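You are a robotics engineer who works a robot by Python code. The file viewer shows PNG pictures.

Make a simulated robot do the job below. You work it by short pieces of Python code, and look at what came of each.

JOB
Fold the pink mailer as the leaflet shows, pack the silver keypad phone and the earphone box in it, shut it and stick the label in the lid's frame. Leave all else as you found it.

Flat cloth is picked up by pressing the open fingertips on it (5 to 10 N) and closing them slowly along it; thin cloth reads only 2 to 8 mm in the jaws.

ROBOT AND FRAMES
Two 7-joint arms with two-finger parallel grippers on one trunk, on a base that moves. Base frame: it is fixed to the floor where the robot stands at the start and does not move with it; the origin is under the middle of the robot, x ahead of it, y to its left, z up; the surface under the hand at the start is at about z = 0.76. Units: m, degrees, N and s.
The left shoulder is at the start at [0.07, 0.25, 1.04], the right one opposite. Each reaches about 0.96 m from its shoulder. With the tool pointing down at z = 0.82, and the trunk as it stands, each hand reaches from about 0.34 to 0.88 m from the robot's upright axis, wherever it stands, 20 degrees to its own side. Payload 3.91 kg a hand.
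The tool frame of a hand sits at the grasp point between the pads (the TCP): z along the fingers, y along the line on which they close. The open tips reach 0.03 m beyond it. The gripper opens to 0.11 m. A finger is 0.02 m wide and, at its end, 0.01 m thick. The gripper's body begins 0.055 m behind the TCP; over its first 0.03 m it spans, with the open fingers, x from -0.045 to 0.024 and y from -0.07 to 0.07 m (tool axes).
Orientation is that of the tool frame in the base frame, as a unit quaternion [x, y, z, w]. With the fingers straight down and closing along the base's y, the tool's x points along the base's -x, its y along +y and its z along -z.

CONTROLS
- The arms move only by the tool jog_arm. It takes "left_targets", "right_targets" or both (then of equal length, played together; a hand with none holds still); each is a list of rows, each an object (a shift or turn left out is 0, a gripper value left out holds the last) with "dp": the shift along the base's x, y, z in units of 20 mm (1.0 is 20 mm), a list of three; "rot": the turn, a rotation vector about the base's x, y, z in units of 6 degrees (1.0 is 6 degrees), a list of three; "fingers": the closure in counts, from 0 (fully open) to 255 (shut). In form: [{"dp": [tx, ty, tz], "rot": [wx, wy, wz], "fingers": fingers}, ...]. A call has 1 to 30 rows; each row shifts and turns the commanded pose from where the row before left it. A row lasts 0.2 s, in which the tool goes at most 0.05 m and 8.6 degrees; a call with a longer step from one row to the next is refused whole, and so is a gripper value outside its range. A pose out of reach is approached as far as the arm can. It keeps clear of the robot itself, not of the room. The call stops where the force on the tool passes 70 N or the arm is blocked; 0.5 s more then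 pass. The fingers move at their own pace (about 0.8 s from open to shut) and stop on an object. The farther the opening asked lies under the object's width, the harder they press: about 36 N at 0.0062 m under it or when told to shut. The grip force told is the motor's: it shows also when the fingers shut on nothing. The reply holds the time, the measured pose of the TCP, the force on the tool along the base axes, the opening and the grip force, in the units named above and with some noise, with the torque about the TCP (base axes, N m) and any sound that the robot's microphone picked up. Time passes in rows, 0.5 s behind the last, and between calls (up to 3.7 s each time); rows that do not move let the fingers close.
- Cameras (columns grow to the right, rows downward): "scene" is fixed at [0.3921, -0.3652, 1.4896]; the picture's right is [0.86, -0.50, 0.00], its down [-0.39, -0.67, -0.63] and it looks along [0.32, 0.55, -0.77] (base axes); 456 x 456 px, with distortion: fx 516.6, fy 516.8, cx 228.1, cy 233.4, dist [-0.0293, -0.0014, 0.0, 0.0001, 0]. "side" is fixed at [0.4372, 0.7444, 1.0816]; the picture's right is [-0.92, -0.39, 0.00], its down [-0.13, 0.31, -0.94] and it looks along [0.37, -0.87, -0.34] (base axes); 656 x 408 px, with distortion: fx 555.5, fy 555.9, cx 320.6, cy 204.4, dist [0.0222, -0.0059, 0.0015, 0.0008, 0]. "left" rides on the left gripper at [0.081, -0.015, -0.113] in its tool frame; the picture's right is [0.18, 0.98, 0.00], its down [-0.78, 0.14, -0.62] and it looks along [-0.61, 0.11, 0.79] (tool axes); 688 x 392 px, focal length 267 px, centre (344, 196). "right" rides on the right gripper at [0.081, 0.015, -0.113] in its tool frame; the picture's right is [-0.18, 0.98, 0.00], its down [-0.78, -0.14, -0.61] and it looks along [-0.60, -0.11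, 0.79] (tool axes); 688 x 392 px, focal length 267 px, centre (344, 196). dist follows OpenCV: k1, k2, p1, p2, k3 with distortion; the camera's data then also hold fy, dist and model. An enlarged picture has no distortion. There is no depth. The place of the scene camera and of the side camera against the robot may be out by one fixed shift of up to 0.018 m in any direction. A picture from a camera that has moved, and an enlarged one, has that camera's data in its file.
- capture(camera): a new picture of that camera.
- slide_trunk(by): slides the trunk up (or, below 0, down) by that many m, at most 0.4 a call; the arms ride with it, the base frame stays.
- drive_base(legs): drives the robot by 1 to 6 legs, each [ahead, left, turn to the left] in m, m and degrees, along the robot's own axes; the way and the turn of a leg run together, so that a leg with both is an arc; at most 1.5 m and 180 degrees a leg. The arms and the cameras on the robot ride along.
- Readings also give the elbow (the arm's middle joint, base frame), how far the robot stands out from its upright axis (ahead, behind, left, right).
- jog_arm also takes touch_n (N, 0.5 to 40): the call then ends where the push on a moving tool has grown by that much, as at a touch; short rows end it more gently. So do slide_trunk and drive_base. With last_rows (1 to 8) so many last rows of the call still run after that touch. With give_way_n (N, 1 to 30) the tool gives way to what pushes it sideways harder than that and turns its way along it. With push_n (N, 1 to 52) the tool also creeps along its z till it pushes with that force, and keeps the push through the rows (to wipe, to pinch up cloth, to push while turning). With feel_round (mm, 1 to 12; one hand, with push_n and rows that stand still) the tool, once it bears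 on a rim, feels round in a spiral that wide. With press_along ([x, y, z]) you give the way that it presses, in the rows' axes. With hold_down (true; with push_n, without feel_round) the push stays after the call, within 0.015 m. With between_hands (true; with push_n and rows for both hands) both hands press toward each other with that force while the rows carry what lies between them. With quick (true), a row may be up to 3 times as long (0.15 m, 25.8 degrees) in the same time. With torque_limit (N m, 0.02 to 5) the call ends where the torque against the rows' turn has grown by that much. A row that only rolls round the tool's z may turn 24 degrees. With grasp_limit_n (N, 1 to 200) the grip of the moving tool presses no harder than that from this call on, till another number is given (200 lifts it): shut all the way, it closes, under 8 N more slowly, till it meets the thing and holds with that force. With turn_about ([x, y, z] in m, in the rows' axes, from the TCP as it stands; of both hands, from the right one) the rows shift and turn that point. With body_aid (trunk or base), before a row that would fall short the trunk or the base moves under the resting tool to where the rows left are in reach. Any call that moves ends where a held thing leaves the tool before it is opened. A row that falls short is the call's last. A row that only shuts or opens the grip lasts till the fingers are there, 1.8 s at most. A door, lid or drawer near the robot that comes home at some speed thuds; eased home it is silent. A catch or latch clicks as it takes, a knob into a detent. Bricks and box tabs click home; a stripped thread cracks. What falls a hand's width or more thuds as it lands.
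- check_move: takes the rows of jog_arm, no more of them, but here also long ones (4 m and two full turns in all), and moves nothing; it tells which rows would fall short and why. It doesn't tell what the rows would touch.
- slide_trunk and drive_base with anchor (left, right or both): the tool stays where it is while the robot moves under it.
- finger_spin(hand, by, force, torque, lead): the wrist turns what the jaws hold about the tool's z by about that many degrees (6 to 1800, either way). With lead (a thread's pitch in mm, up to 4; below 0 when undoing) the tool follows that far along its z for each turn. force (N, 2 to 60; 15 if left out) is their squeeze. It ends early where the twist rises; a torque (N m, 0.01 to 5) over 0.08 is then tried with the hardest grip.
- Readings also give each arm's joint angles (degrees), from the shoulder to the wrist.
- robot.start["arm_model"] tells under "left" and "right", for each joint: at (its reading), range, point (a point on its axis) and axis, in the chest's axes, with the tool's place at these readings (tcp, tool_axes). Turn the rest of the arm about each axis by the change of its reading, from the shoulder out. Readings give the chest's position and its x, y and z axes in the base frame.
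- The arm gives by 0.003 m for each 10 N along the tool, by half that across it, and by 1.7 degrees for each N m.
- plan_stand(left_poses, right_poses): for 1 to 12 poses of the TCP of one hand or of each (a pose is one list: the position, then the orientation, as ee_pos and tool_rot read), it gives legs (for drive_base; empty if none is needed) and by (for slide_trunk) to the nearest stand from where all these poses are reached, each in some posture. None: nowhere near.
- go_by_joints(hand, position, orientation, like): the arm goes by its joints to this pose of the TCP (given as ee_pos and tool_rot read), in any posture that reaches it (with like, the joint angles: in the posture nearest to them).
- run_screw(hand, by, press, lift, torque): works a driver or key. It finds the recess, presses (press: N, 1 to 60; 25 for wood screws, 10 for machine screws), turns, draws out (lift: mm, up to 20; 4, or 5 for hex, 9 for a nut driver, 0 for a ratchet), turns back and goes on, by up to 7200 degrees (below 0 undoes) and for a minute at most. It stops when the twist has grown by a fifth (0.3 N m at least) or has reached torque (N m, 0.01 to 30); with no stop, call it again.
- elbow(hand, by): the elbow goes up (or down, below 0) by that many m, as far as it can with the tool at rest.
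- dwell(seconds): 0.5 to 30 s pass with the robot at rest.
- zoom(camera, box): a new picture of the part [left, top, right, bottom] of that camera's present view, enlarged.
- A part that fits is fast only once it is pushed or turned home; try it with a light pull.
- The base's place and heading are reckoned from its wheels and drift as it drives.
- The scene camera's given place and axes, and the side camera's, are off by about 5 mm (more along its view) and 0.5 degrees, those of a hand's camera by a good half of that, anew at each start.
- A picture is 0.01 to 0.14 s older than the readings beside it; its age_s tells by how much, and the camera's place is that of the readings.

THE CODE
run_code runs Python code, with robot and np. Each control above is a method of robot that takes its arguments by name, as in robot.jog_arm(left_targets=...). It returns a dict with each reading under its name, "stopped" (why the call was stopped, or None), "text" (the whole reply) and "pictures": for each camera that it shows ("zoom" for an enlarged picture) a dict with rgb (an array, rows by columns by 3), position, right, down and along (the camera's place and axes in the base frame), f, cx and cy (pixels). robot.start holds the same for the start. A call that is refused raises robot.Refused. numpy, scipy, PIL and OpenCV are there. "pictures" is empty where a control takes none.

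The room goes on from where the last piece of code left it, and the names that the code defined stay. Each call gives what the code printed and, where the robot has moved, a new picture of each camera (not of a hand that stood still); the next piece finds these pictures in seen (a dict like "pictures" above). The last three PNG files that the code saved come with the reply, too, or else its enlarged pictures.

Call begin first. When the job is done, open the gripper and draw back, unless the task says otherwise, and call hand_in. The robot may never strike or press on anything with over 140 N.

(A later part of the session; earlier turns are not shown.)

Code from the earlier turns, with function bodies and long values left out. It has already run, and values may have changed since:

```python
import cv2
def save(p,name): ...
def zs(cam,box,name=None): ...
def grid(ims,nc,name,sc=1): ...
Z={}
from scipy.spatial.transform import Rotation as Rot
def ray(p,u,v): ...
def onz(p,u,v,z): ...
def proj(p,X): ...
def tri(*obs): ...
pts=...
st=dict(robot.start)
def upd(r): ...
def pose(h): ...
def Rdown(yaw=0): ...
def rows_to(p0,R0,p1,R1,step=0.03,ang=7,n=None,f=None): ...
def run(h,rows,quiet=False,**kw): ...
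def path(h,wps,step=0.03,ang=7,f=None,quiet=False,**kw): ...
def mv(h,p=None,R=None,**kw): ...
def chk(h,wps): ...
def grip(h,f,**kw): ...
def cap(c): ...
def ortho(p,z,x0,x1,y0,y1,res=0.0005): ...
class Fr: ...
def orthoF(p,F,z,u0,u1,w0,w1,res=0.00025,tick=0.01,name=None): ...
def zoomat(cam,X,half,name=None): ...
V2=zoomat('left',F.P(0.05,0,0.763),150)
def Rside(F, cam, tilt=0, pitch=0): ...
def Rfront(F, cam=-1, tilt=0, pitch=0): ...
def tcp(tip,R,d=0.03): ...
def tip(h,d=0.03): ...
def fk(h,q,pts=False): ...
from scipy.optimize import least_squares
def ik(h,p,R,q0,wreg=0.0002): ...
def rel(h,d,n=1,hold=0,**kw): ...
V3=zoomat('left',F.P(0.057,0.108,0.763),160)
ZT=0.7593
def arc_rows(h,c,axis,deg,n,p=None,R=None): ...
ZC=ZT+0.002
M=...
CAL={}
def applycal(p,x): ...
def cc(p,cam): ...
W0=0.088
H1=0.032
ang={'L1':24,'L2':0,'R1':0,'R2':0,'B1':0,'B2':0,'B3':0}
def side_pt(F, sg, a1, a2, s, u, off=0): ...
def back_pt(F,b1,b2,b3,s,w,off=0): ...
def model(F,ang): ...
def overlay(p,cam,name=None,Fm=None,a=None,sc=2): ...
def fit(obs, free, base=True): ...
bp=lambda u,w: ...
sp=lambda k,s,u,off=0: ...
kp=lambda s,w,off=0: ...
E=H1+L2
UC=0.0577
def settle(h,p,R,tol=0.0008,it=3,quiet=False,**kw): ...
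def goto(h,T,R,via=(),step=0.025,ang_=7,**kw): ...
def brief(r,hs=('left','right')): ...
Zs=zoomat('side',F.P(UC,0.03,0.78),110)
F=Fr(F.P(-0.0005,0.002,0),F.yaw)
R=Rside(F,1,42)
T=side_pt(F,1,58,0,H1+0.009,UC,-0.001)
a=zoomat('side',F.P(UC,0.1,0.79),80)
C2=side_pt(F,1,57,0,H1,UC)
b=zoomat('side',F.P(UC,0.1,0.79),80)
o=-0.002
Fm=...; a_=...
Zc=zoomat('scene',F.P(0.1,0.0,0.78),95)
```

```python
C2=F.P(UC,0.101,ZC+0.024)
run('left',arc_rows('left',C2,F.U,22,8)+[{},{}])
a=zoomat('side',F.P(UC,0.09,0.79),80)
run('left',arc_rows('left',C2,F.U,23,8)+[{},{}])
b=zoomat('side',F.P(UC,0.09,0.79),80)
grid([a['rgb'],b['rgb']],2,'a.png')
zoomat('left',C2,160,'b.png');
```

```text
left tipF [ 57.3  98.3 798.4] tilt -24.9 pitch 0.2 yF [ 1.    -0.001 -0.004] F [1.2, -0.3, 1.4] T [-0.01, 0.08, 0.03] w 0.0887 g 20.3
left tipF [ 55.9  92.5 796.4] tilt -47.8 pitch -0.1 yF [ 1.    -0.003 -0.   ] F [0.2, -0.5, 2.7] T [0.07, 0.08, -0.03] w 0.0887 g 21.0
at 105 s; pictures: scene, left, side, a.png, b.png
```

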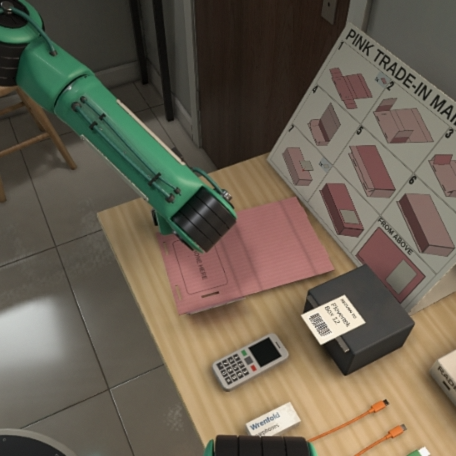

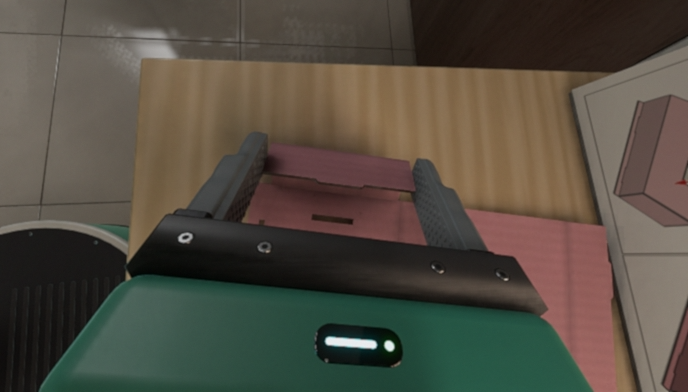

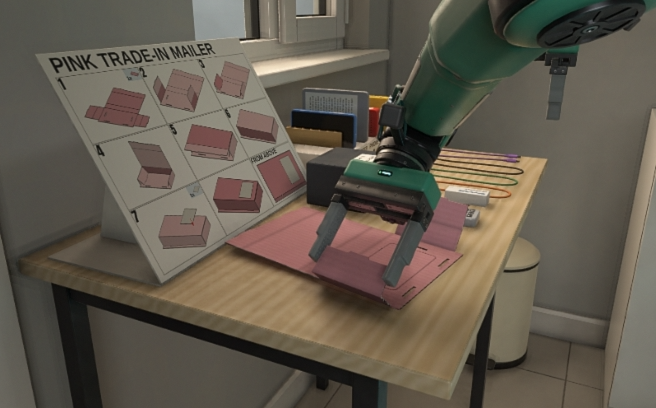

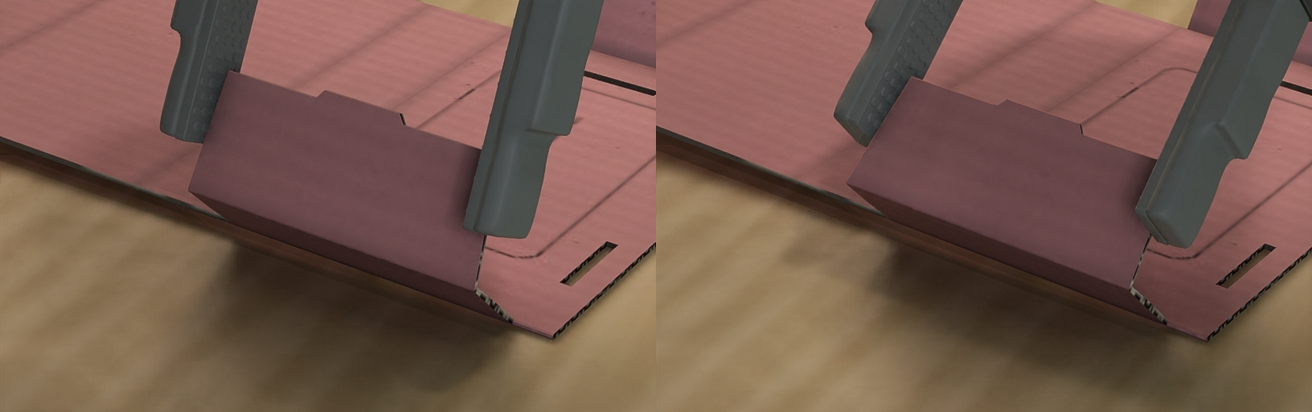

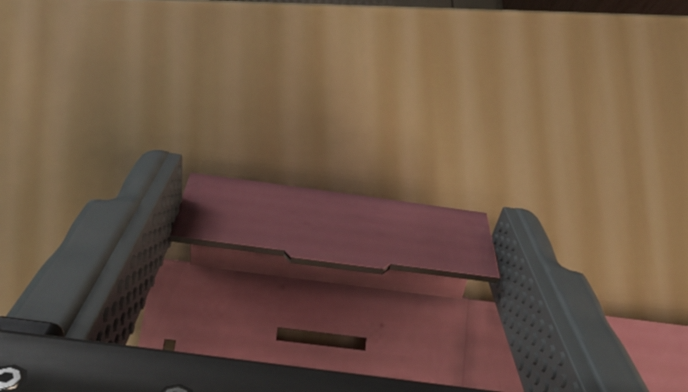

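```python
rel('left',-0.015*F.U,n=5,hold=1)
grip('left',0); run('left',[{},{}])
goto('left',F.P(UC-0.015,0.07,0.85),Rside(F,1,-30),it=0)
goto('left',F.P(UC-0.015,0.16,0.89),Rside(F,1,10),it=0)
Zs=zoomat('side',F.P(UC,0.03,0.78),110,'a.png'); Zc=zoomat('scene',F.P(UC,0.0,0.78),85,'b.png')
```

```text
left tipF [ 42.1  93.6 796.1] tilt -47.8 pitch -0.1 yF [ 1.    -0.003 -0.   ] F [0.7, -0.9, 0.6] T [0.05, 0.08, 0.01] w 0.0887 g 20.3
left tipF [ 41.6  94.  795.6] tilt -47.9 pitch -0.1 yF [ 1.    -0.005 -0.003] F [-0.2, 0.7, -0.3] T [-0.02, -0.04, 0.0] w 0.1097 g 0.1
left tipF [ 41.8  93.8 795.7] tilt -47.8 pitch -0.2 yF [ 1.    -0.006 -0.002] F [-0.3, 0.1, 0.1] T [0.0, -0.01, -0.01] w 0.1097 g 0.1
left tipF [ 43.   71.1 849.6] tilt -30.3 pitch 0.0 yF [1.    0.003 0.001] F [0.4, 0.9, 0.7] T [-0.01, 0.0, 0.03] w 0.1097 g 0.1
left tipF [ 43.8 158.5 889.4] tilt 10.2 pitch 0.0 yF [ 1.     0.003 -0.001] F [-0.5, -0.3, -0.6] T [0.0, 0.0, -0.02] w 0.1097 g 0.0
at 111 s; pictures: scene, left, side, a.png, b.png
```

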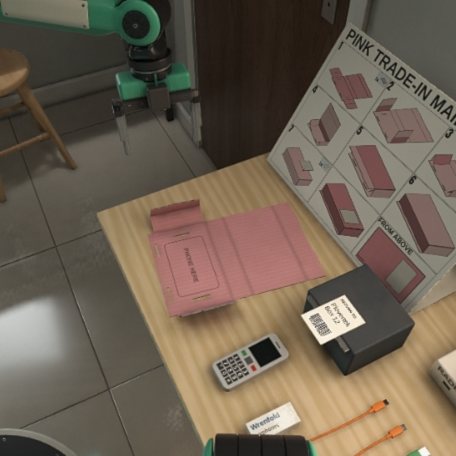

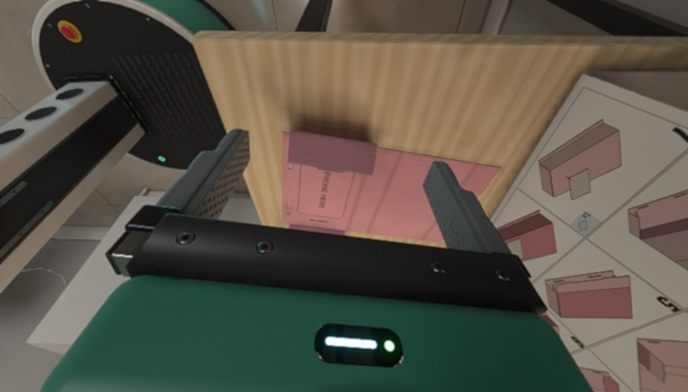

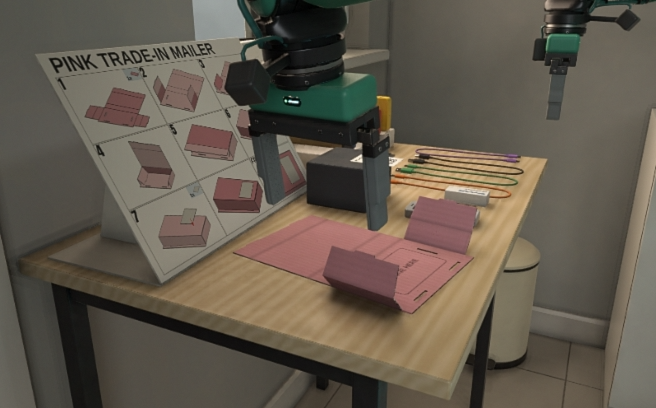

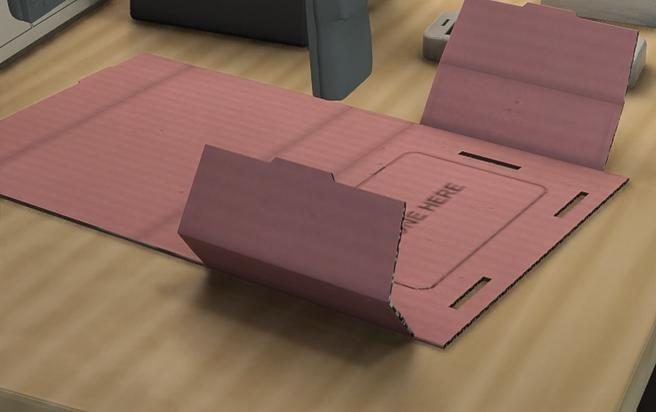

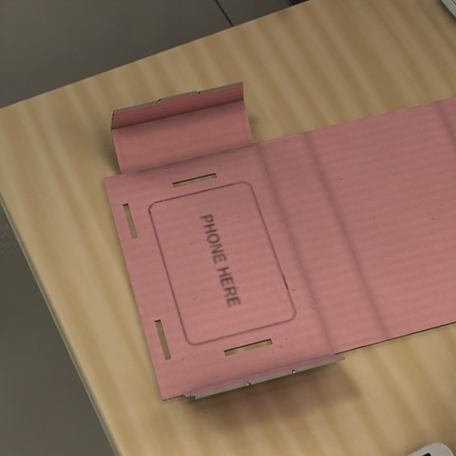

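```python
F0=Fr(Fr([0.557,0.142],-13.2).P(-0.001,-0.0005,0),-13.2)
def ortho_raw(p,F,z,u0,u1,w0,w1,res):
    us=np.arange(u1,u0,-res); ws=np.arange(w1,w0,-res); A,B=np.meshgrid(us,ws,indexing='ij')
    X=np.array([F.o[0],F.o[1],z])+A.reshape(-1,1)*F.U+B.reshape(-1,1)*F.W
    uv=proj(p,X).reshape(*A.shape,2).astype(np.float32)
    g=cv2.remap(np.asarray(p['rgb']).astype(np.float32)[...,0],uv[...,0],uv[...,1],cv2.INTER_LINEAR)
    return cv2.GaussianBlur(g,(0,0),1)-cv2.GaussianBlur(g,(0,0),5)
RES=0.0004
TPL={c:ortho_raw(cc(Z[k],c),F0,ZC,-0.004,0.098,-0.064,0.064,RES) for c,k in(('scene','sc'),('side','s'))}
def locate(p,cam,Fg,rng=0.02,yr=5,tpl=None):
    q=cc(p,cam); T=TPL[tpl or cam]; best=None
    def tr(dy):
        Fy=Fr(Fg.o,Fg.yaw+dy); im=ortho_raw(q,Fy,ZC,-0.004-rng,0.098+rng,-0.064-rng,0.064+rng,RES)
        m=cv2.matchTemplate(im,T,cv2.TM_CCOEFF_NORMED); _,s,_,l=cv2.minMaxLoc(m)
        return s,dy,Fr(Fy.P(rng-l[1]*RES,rng-l[0]*RES,0),Fy.yaw)
    best=max((tr(d) for d in np.arange(-yr,yr+.1,1.0)),key=lambda t:t[0])
    best=max((tr(d) for d in best[1]+np.arange(-.8,.81,.2)),key=lambda t:t[0])
    print('locate',cam,'score %.2f'%best[0],'d',(F.inv(best[2].o)[:2]*1000).round(1),'yaw %.1f'%best[2].yaw)
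    return best[2]
F=locate(Zc,'scene',Fr(F.P(-0.012,-0.01,0),F.yaw))
Fm,a_=fit([(Zs,'side',sp('L',E,.1008,o),205,145),(Zs,'side',sp('L',H1,.1035,o),178,235),(Zs,'side',sp('L',H1,.012,o),388,300),(Zs,'side',sp('L',E,.0148,o),402,203),(Zc,'scene',sp('L',E,.1008),243,84),(Zc,'scene',sp('L',E,.0148),114,111),(Zc,'scene',sp('L',H1,.012),111,129)],['L1','L2'],base=False)
ang.update(a_)
overlay(Zs,'side','a.png'); overlay(Zc,'scene','b.png');
```

```text
locate scene score 0.97 d [-12.8 -12. ] yaw -12.9
fit du,dw,dyaw [-0.0004 -0.0001  0.0001] {'L1': np.float64(49.6), 'L2': np.float64(65.4)} res 3.4
at 111 s; pictures: a.png, b.png
```

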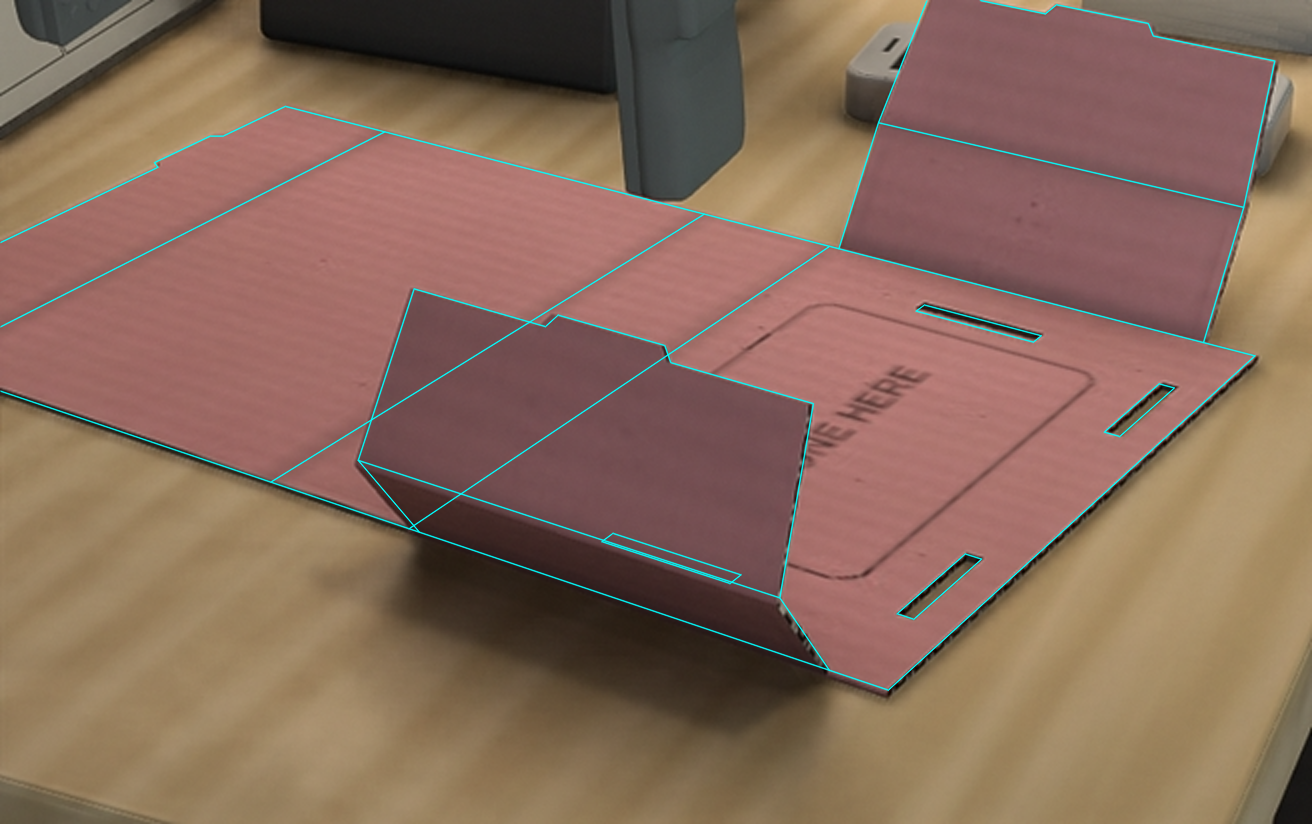

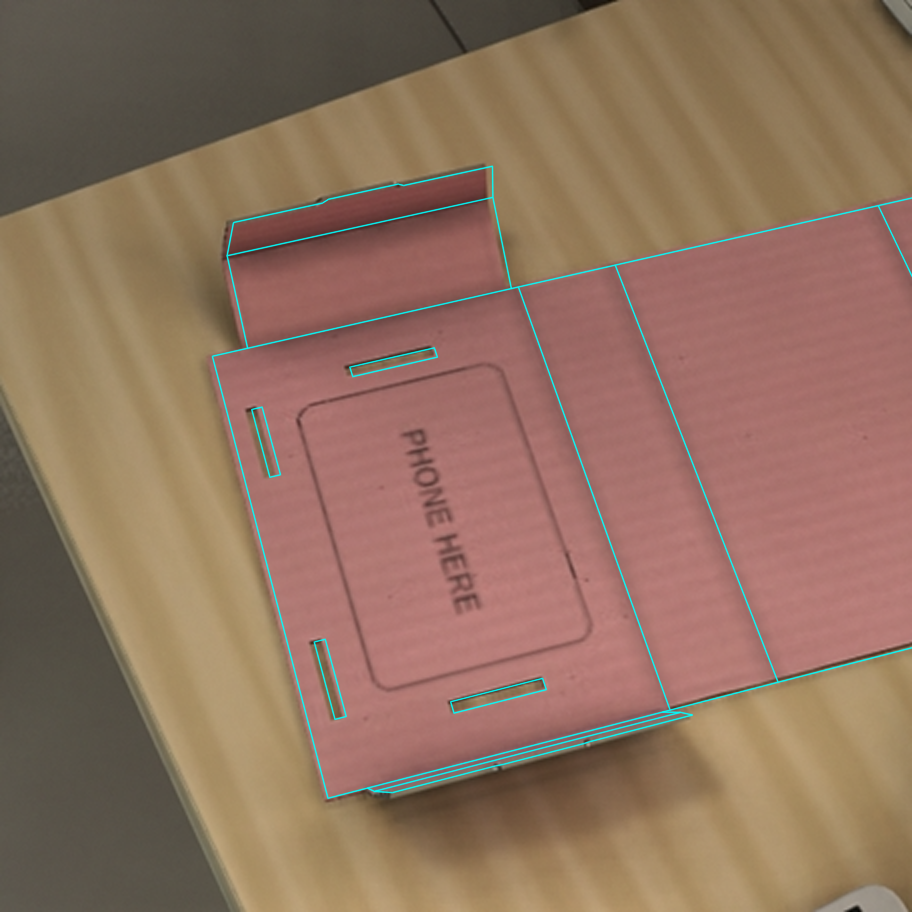

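```python
R=Rside(F,1,45); P=side_pt(F,1,ang['L1'],ang['L2'],H1+0.020,UC,-0.001); T=P+0.005*R.as_matrix()[:,2]
goto('left',T-0.035*R.as_matrix()[:,2],R,it=0)
goto('left',T,R)
grip('left',255,grasp_limit_n=20); run('left',[{},{}])
a=zoomat('side',F.P(UC,0.1,0.79),80); zoomat('left',T,200,'b.png')
assert 0.08<st['left_width']<0.1
C2=side_pt(F,1,ang['L1'],0,H1,UC)
run('left',arc_rows('left',C2,F.U,45,15)+[{},{}])
b=zoomat('side',F.P(UC,0.1,0.79),80)
grid([a['rgb'],b['rgb']],2,'a.png')
```

```text
left tipF [ 56.1 122.2 826.3] tilt 44.8 pitch 0.2 yF [ 1.    -0.004 -0.001] F [0.6, -0.2, 0.6] T [0.02, 0.01, -0.02] w 0.1097 g 0.0
left tipF [ 58.   97.5 801. ] tilt 45.0 pitch -0.0 yF [ 1.    -0.005  0.006] F [0.3, 1.4, -0.1] T [0.03, -0.01, 0.02] w 0.1097 g 0.0
left tipF [ 57.9  98.4 801. ] tilt 45.0 pitch 0.1 yF [ 1.    -0.006  0.004] F [0.8, -0.9, 1.2] T [-0.01, -0.04, -0.01] w 0.0896 g 18.0
left tipF [ 58.   98.5 801. ] tilt 44.9 pitch -0.0 yF [ 1.    -0.003  0.004] F [-0.4, 0.6, 0.4] T [0.01, -0.01, 0.01] w 0.0896 g 17.0
left tipF [ 58.1  91.3 789.8] tilt -0.1 pitch -0.2 yF [ 1.    -0.005  0.004] F [1.0, 0.7, 1.5] T [0.07, -0.01, 0.01] w 0.0896 g 16.9
at 122 s; pictures: scene, left, side, b.png, a.png
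```

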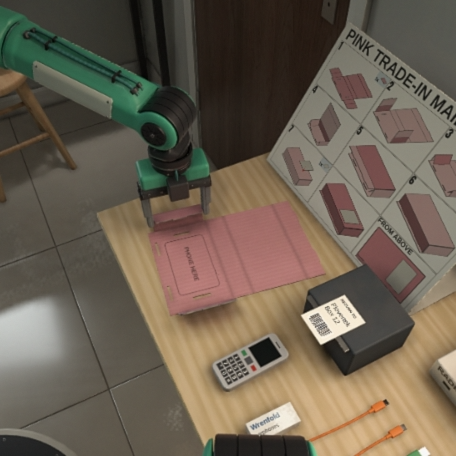

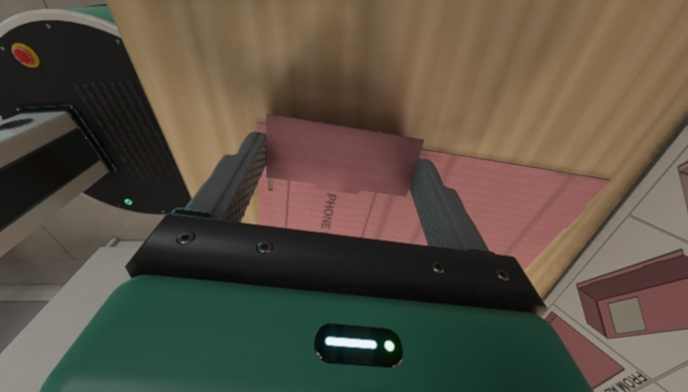

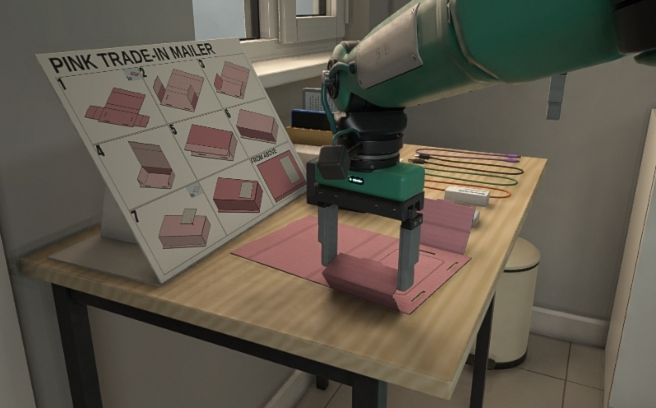

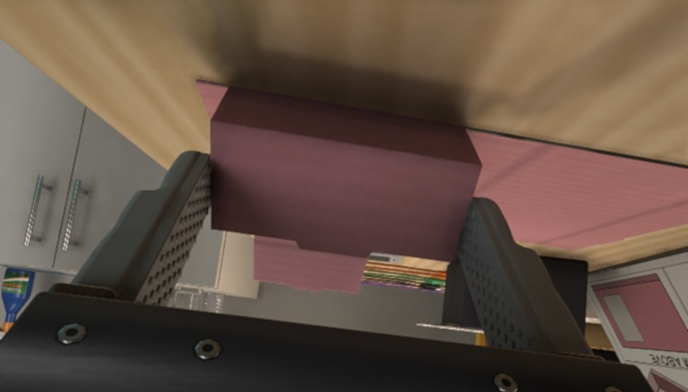

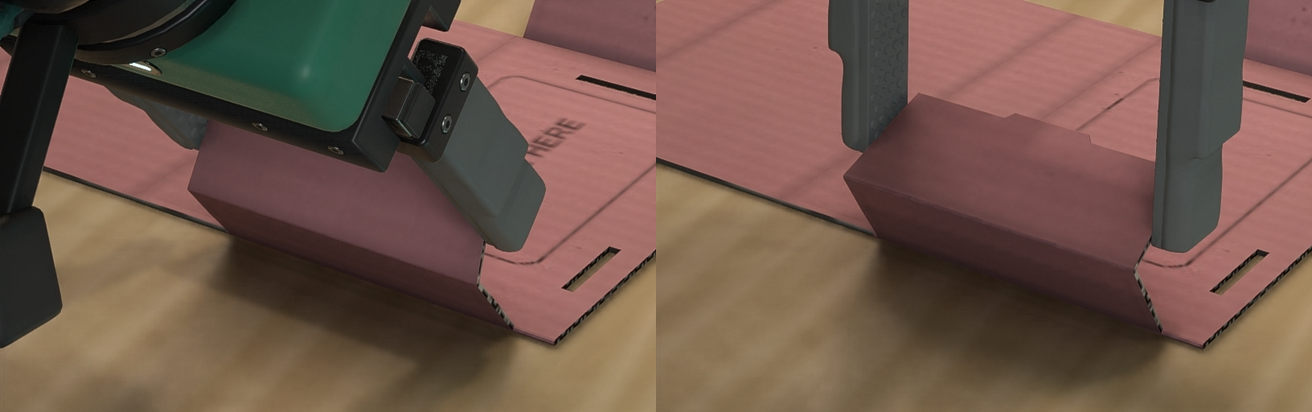

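```python
run('left',arc_rows('left',C2+[0,0,0.001],F.U,46,16)+[{},{}])
b=zoomat('side',F.P(UC,0.1,0.78),70,'a.png'); zoomat('left',C2,160,'b.png');
```

```text
left tipF [ 58.1  92.  776.8] tilt -46.8 pitch -0.0 yF [ 1.    -0.004 -0.003] F [0.7, 0.6, 2.3] T [0.06, -0.22, 0.07] w 0.0896 g 17.7
at 125 s; pictures: scene, left, side, a.png, b.png
```

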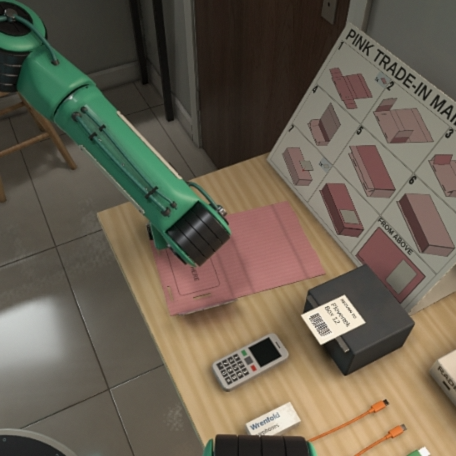

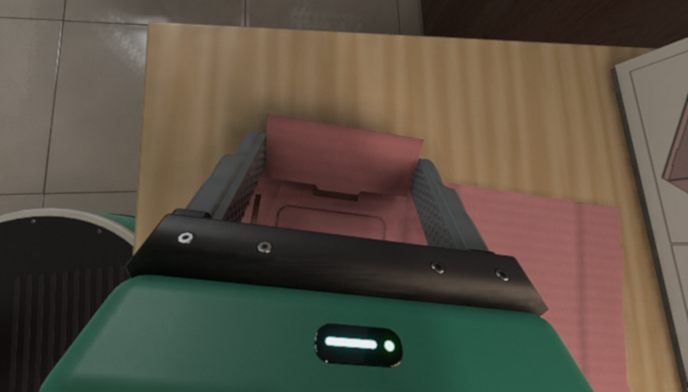

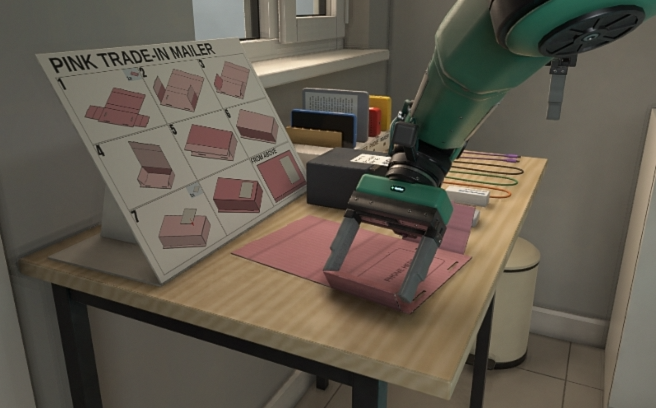

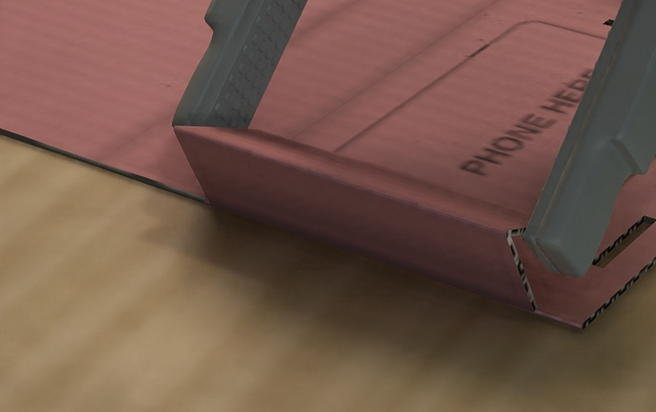

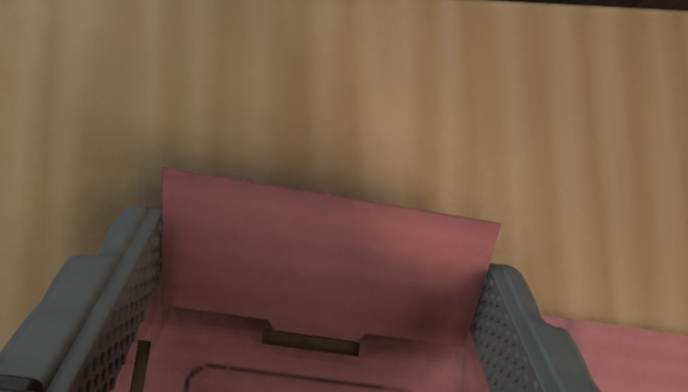

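```python
b=zoomat('side',F.P(UC,0.1,0.78),70); bl=zoomat('left',C2,160)
ang['L2']=145
Fm,a_=fit([(b,'side',sp('L',H1,.1035,o),173,126),(b,'side',sp('L',H1,.012,o),507,232),(b,'side',bp(0,W0),584,322),(b,'side',bp(.104,.088),207,200),(bl,'left',sp('L',E,.1008,o),471,343),(bl,'left',sp('L',E,.0148,o),171,308),(bl,'left',sp('L',H1,.1035,o),501,224),(bl,'left',sp('L',H1,.012,o),163,169),(bl,'left',bp(.072,.066),359,356),(bl,'left',bp(.043,.066),262,343)],['L1','L2'])
grip('left',0); run('left',[{},{}])
goto('left',F.P(UC,0.07,0.85),Rside(F,1,-30),it=0)
goto('left',F.P(UC,0.16,0.89),Rside(F,1,10),it=0)
Zs=zoomat('side',F.P(UC,0.06,0.78),90,'a.png'); Zc=zoomat('scene',F.P(UC,0.0,0.78),85,'b.png')
F=locate(Zc,'scene',F)
```

```text
fit du,dw,dyaw [0.6296 2.6614 0.822 ] {'L1': np.float64(64.0), 'L2': np.float64(146.8)} res 7.1
left tipF [ 56.8  94.8 775.9] tilt -46.4 pitch 0.3 yF [ 1.     0.    -0.007] F [0.8, 0.5, 0.0] T [0.01, 0.03, 0.0] w 0.11 g 0.0
left tipF [ 57.   94.4 775.8] tilt -46.2 pitch 0.3 yF [ 1.    -0.    -0.007] F [-0.4, 0.2, 0.4] T [-0.01, -0.03, 0.01] w 0.11 g 0.1
left tipF [ 56.4  68.6 851. ] tilt -30.0 pitch -0.1 yF [ 1.    -0.005 -0.   ] F [0.2, -0.6, -1.5] T [0.02, 0.02, 0.03] w 0.11 g 0.1
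left tipF [ 57.3 161.3 888.7] tilt 10.1 pitch -0.2 yF [1.    0.001 0.003] F [-0.9, 0.7, -0.2] T [-0.01, 0.03, 0.01] w 0.11 g 0.0
locate scene score 0.94 d [1.6 2. ] yaw -12.7
at 131 s; pictures: scene, left, side, a.png, b.png
```

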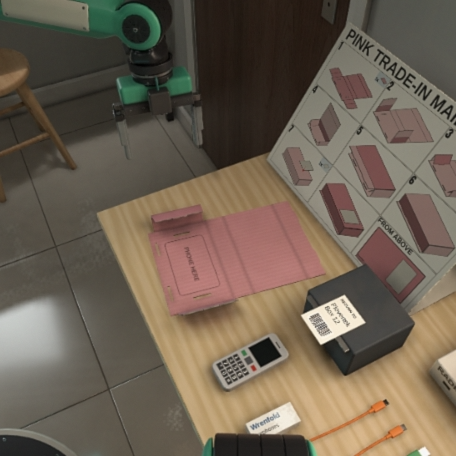

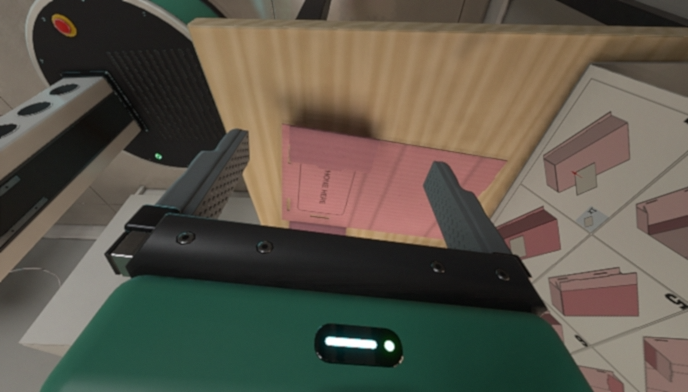

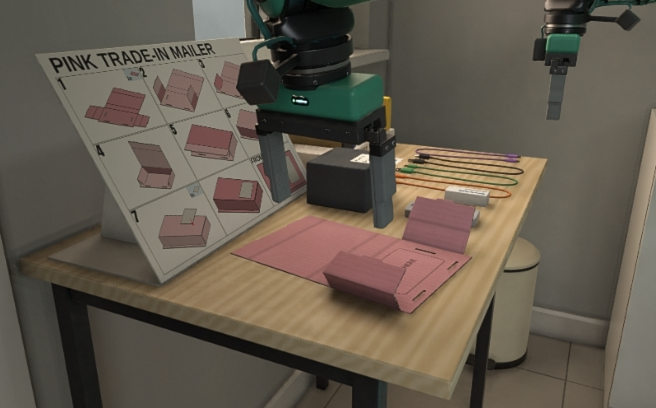

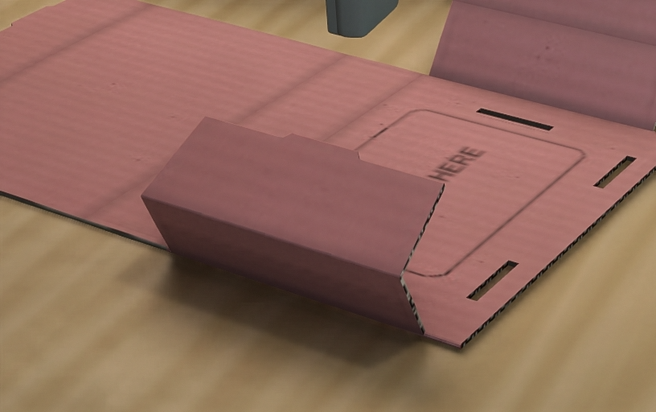

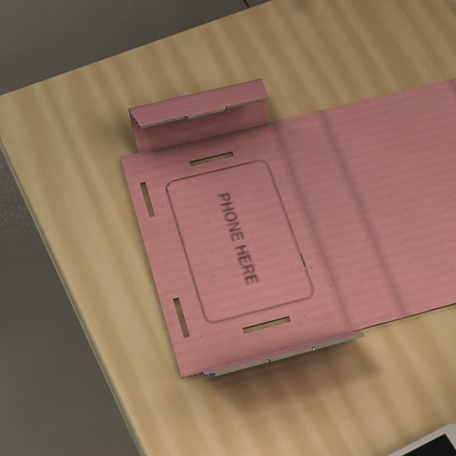

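```python
ang['L2']=95
Fm,a_=fit([(Zs,'side',sp('L',E,.1008,o),205,117),(Zs,'side',sp('L',H1,.1035,o),141,196),(Zs,'side',sp('L',H1,.012,o),400,275),(Zs,'side',sp('L',E,.0148,o),441,182),(Zc,'scene',sp('L',E,.1008,o),268,98),(Zc,'scene',sp('L',E,.0148,o),141,126),(Zc,'scene',sp('L',H1,.012,o),129,108),(Zc,'scene',sp('L',H1,.1035,o),262,79)],['L1','L2'],base=False)
ang.update(a_)
overlay(Zs,'side','a.png');
```

```text
fit du,dw,dyaw [-0.0003 -0.      0.0001] {'L1': np.float64(60.2), 'L2': np.float64(96.8)} res 4.1
at 131 s; pictures: a.png
```

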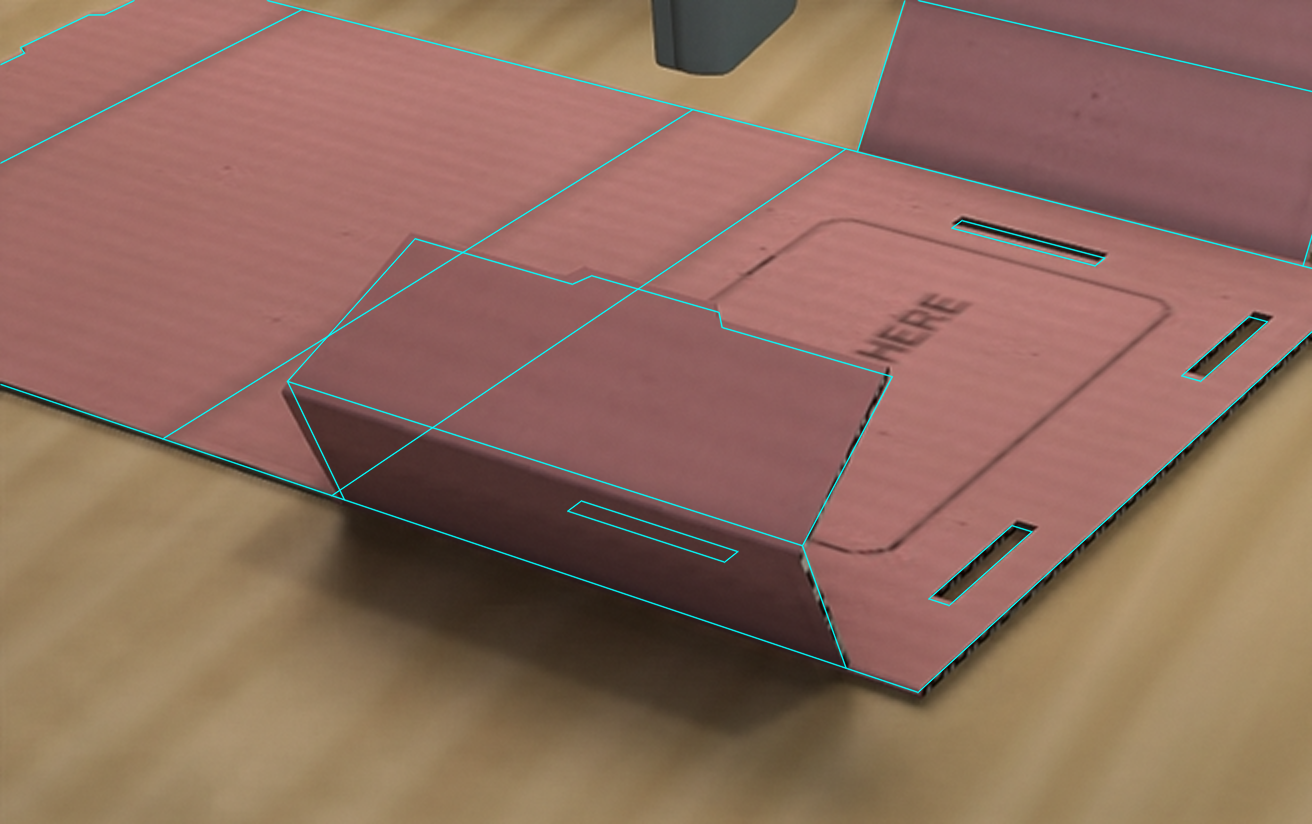

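```python
R=Rside(F,1,48); P=side_pt(F,1,ang['L1'],ang['L2'],H1+0.0205,UC,-0.001); T=P+0.003*R.as_matrix()[:,2]
goto('left',T-0.035*R.as_matrix()[:,2],R,it=0)
goto('left',T,R)
grip('left',255,grasp_limit_n=22); run('left',[{},{}])
a=zoomat('side',F.P(UC,0.1,0.79),80)
assert 0.08<st['left_width']<0.1
C2=side_pt(F,1,ang['L1'],0,H1,UC); C1=F.P(UC,W0,ZC)
run('left',arc_rows('left',C2,F.U,51,17)+[{},{}])
b=zoomat('side',F.P(UC,0.1,0.79),80); bl=zoomat('left',C1,160)
run('left',arc_rows('left',C1,F.U,18,8)+[{},{}])
c=zoomat('side',F.P(UC,0.1,0.79),80); cl=zoomat('left',C1,160)
grid([b['rgb'],c['rgb'],bl['rgb'],cl['rgb']],2,'a.png')
zoomat('scene',C1,40,'b.png');
```

```text
left tipF [ 59.2 107.7 818.6] tilt 47.9 pitch 0.3 yF [ 1.    -0.001 -0.006] F [0.4, -0.9, 1.0] T [0.0, 0.0, 0.0] w 0.11 g 0.1
left tipF [ 58.2  84.6 795. ] tilt 48.0 pitch -0.5 yF [1.    0.01  0.001] F [-0.1, -0.3, -0.7] T [0.0, -0.03, -0.02] w 0.11 g 0.1
left tipF [ 58.4  84.6 795. ] tilt 47.8 pitch -0.3 yF [ 1.     0.009 -0.004] F [0.5, 0.0, -0.5] T [0.0, 0.01, -0.01] w 0.089 g 20.3
left tipF [ 58.4  84.5 794.9] tilt 47.8 pitch -0.3 yF [ 1.     0.009 -0.004] F [-0.5, 0.5, 0.0] T [-0.02, 0.04, 0.0] w 0.089 g 19.3
left tipF [ 57.2  86.3 777. ] tilt -3.2 pitch -0.6 yF [1.    0.009 0.011] F [0.5, 2.2, 4.3] T [0.0, -0.15, 0.09] w 0.089 g 19.8
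left tipF [ 58.6  80.5 774.7] tilt -21.1 pitch 0.1 yF [1.    0.008 0.002] F [0.0, -0.2, -1.1] T [-0.02, 0.0, 0.0] w 0.089 g 19.8
at 144 s; pictures: scene, left, side, a.png, b.png
```

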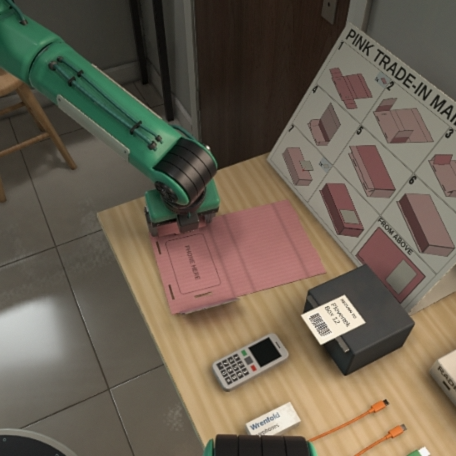

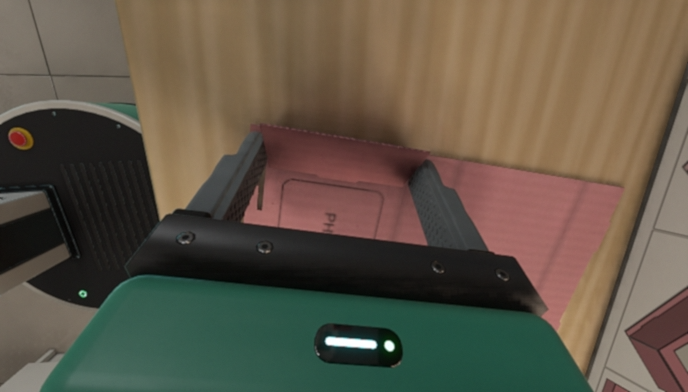

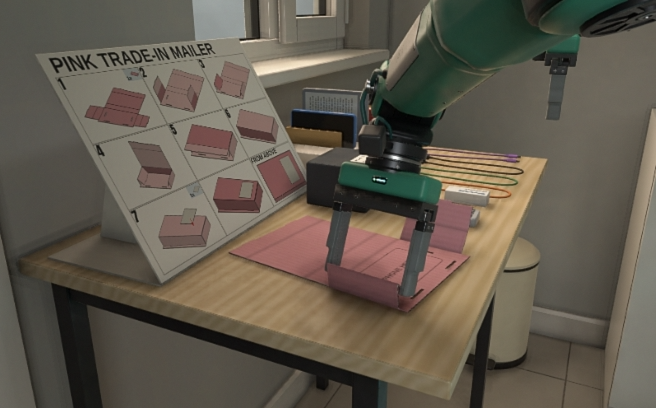

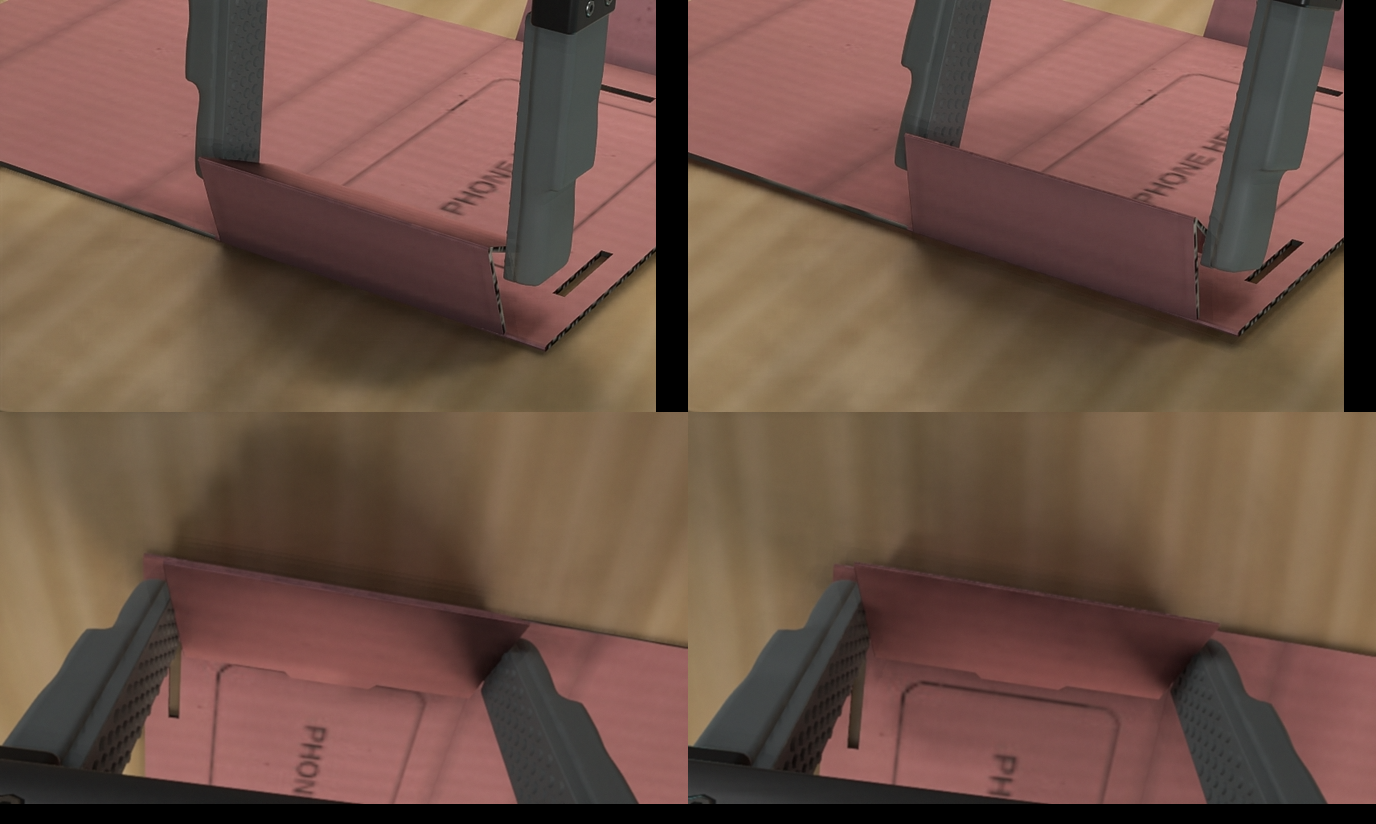

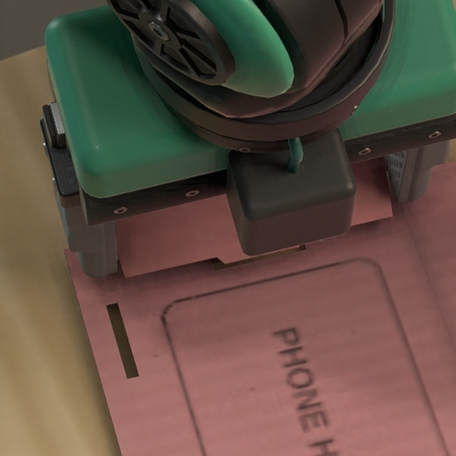

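```python
def camR(p): 
    M=np.array([p['right'],p['down'],p['along']],float).T; u,_,vt=np.linalg.svd(M); return u@vt
def applyhand(p,x):
    q=dict(p); Rc=camR(p); q['position']=np.array(p['position'])+Rc@x[:3]; Rn=Rc@Rot.from_rotvec(x[3:6]).as_matrix()
    q['right'],q['down'],q['along']=Rn.T; return q
Fa=Fr([0.557,0.142],-13.2)
obs=[]
for k,(a,b,c) in pts.items(): obs.append((Z['l'],M[k],np.array(a,float)))
for m,ap in [((0,.088),(-1.2,87.3)),((0,-.088),(-1.3,-88.2)),((.0148,.1545),(14.3,153.6)),((.1008,.1545),(100.2,153.3)),((.0148,-.1545),(13.5,-154.6)),((.1008,-.1545),(99.4,-155)),((.012,.088),(11,87.3)),((.012,-.088),(10.8,-88.2))]:
    obs.append((V2,m,proj(V2,Fa.P(ap[0]/1000,ap[1]/1000,0.763))[0]))
for m,ap in [((0,.088),(-3.5,89.3)),((.012,.088),(8.8,89.3)),((.1035,.088),(101.3,89.3)),((.1008,.1545),(98,155.8)),((.043,.0702),(40,70.9)),((.072,.0702),(70,70.9))]:
    obs.append((V3,m,proj(V3,F0.P(ap[0]/1000,ap[1]/1000,0.7615))[0]))
fing=[((0.0578+0.055,0.1097),(111.5,107.5)),((0.0578-0.055,0.1097),(1.3,107.3))]
def res(x):
    Fm=Fr(F0.P(x[6],x[7],0),F0.yaw+x[8]); r=[]
    for p,m,uv in obs:
        X=Fm.P(*m,ZC); d=np.linalg.norm(X-p['position']); r+=list((proj(applyhand(p,x),X)[0]-uv)*d/p['f']/0.0007)
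    for m,ap in fing:
        X=F0.P(*m,ZT+0.001); uv=proj(V3,F0.P(ap[0]/1000,ap[1]/1000,0.7615))[0]; r+=list((proj(applyhand(V3,x),X)[0]-uv)*0.17/V3['f']/0.0005)
    return np.r_[r,x[:3]/0.003,x[3:6]/0.005]
s=least_squares(res,np.zeros(9)); print(s.x[:3]*1000,np.degrees(s.x[3:6]),s.x[6:]*[1000,1000,1],np.round(s.fun,1))
HCAL={'left':s.x[:6]}
def cc(p,cam):
    if cam in CAL: return applycal(p,CAL[cam])
    if cam in HCAL: return applyhand(p,HCAL[cam])
    return p
c=zoomat('side',F.P(UC,0.085,0.775),55,'a.png'); cl=zoomat('left',C1,120,'b.png'); cs=zoomat('scene',C1,40,'c.png')
```

```text
[ 1.0165 -1.7639  0.9313] [0.1469 0.1884 0.7048] [-2.6179  4.389  -0.6736] [ 1.3 -0.6  0.2 -1.7 -0.4 -0.7 -1.6 -0.9 -0.9 -0.3 -0.7 -3.2  0.5 -0.3  0.3  1.8  0.7  1.1  0.1  0.5  0.8  0.   0.2  0.6  0.4  0.9  0.4  1.2  0.6  0.8 -0.5
  0.7 -0.6  0.6 -0.4  0.4  1.1 -0.5 -0.2  0.2 -1.1 -0.   0.5 -1.6 -1.   0.4  0.3 -0.6  0.3  0.5  0.7  2.5]
at 144 s; pictures: a.png, b.png, c.png
```

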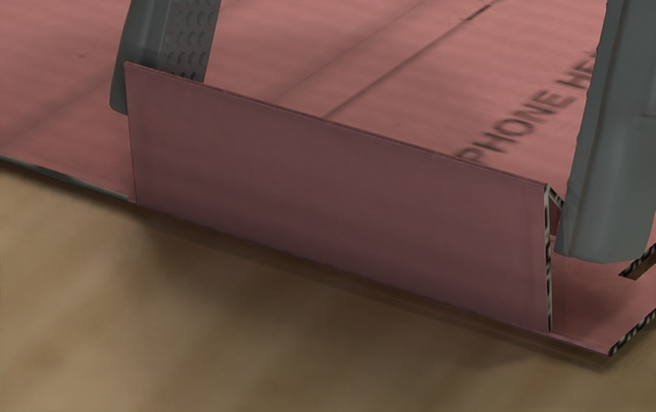

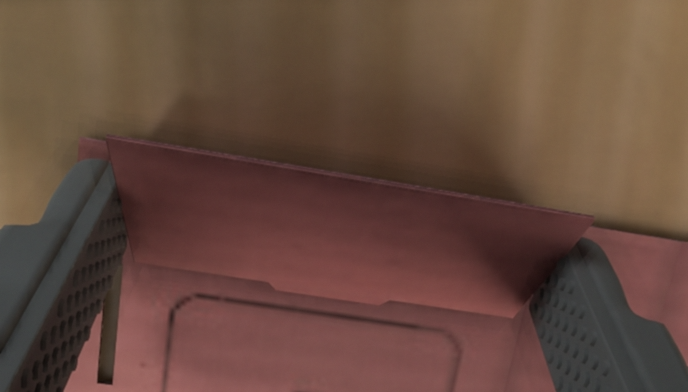

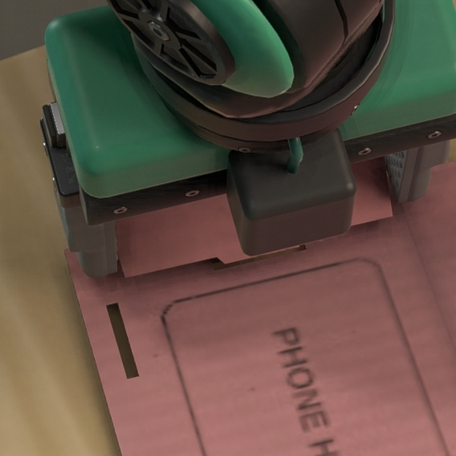

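```python
F0old=F0
F0=Fr(F0old.P(-0.0026,0.0038,0),F0old.yaw-0.65)
for cam,key,i in(('side','s',1),('scene','sc',2)):
    X=np.array([F0.P(*M[k],ZC) for k in pts]); uv=np.array([pts[k][i] for k in pts])
    def res(x): return np.r_[(proj(applycal(Z[key],x),X)-uv).ravel()/1.0,x[:3]/0.01,x[3:]/0.009]
    s=least_squares(res,np.zeros(6)); CAL[cam]=s.x; print(cam,s.x,np.abs(s.fun[:-6]).max())
TPL={c_:ortho_raw(cc(Z[k],c_),F0,ZC,-0.004,0.098,-0.064,0.064,RES) for c_,k in(('scene','sc'),('side','s'))}
F=locate(Zc,'scene',F)
def T3(name,*ob):
    X,e=tri(*[(cc(p,cam),u,v) for p,cam,u,v in ob]); print(name,((F.inv(X)-[0,0,ZC])*1000).round(1),e); return X
T3('c2 front',(c,'side',545,183),(cl,'left',107,136))
T3('c2 back',(c,'side',125,62),(cl,'left',594,216))
T3('FL',(c,'side',610,348),(cl,'left',81,138),(cs,'scene',66,250))
T3('tip front',(cl,'left',131,262),(cs,'scene',124,277))
T3('tip back',(cl,'left',515,318),(cs,'scene',392,217))
T3('frontslot',(cl,'left',112,384),(cs,'scene',138,375))
brief({'text':''},('left',))
```

```text
side [ 0.0107  0.003  -0.0085 -0.0043 -0.0053 -0.0121] 1.4540242714946032
scene [-0.0011  0.0098 -0.0134  0.0019  0.0022 -0.0002] 1.2389553618775437
locate scene score 0.95 d [-2.8  3.6] yaw -13.1
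c2 front [15.  93.7 34.2] [0.0007, 0.0007]
c2 back [105.8  94.3  33.6] [0.0003, 0.0003]
FL [ 2.  90.   2.5] [0.0008, 0.0015, 0.0013]
tip front [16.4 67.2  9.7] [0.0011, 0.0011]
tip back [102.4  67.2   9.6] [0.0016, 0.0016]
frontslot [13.  35.4  1.3] [0.0012, 0.0012]
left tipF [ 60.8  77.3 774.7] tilt -21.1 pitch 0.2 yF [1.    0.015 0.002] F [0.0, -0.2, -1.1] T [-0.02, 0.0, 0.0] w 0.089 g 19.8
at 144 s; pictures: none, as the robot has not moved
```

```python
F=Fr(F.P(0.002,0.002,0),F.yaw+0.2)
rel('left',[0,0,-0.003],n=4,hold=3)
for i in range(4):
    if st['left_contact_force'][2]>3.5: break
    rel('left',[0,0,-0.001],n=1,hold=3)
C2=F.P(UC,0.0905,ZC+0.0305); C1=F.P(UC,W0,ZC)
run('left',arc_rows('left',C2,F.U,10,6)+[{},{},{}])
c=zoomat('side',F.P(UC,0.085,0.775),55,'a.png'); cl=zoomat('left',C1,120,'b.png'); cs=zoomat('scene',C1,40,'c.png')
```

```text
left tipF [ 59.7  74.9 774.1] tilt -21.4 pitch -0.2 yF [1.    0.013 0.009] F [1.4, 0.4, 4.0] T [0.02, -0.18, 0.02] w 0.089 g 20.1
left tipF [ 58.1  78.9 771.6] tilt -31.3 pitch -0.3 yF [1.    0.007 0.011] F [-0.2, -0.7, 4.3] T [0.01, -0.27, -0.04] w 0.089 g 19.4
at 148 s; pictures: scene, left, side, a.png, b.png, c.png
```

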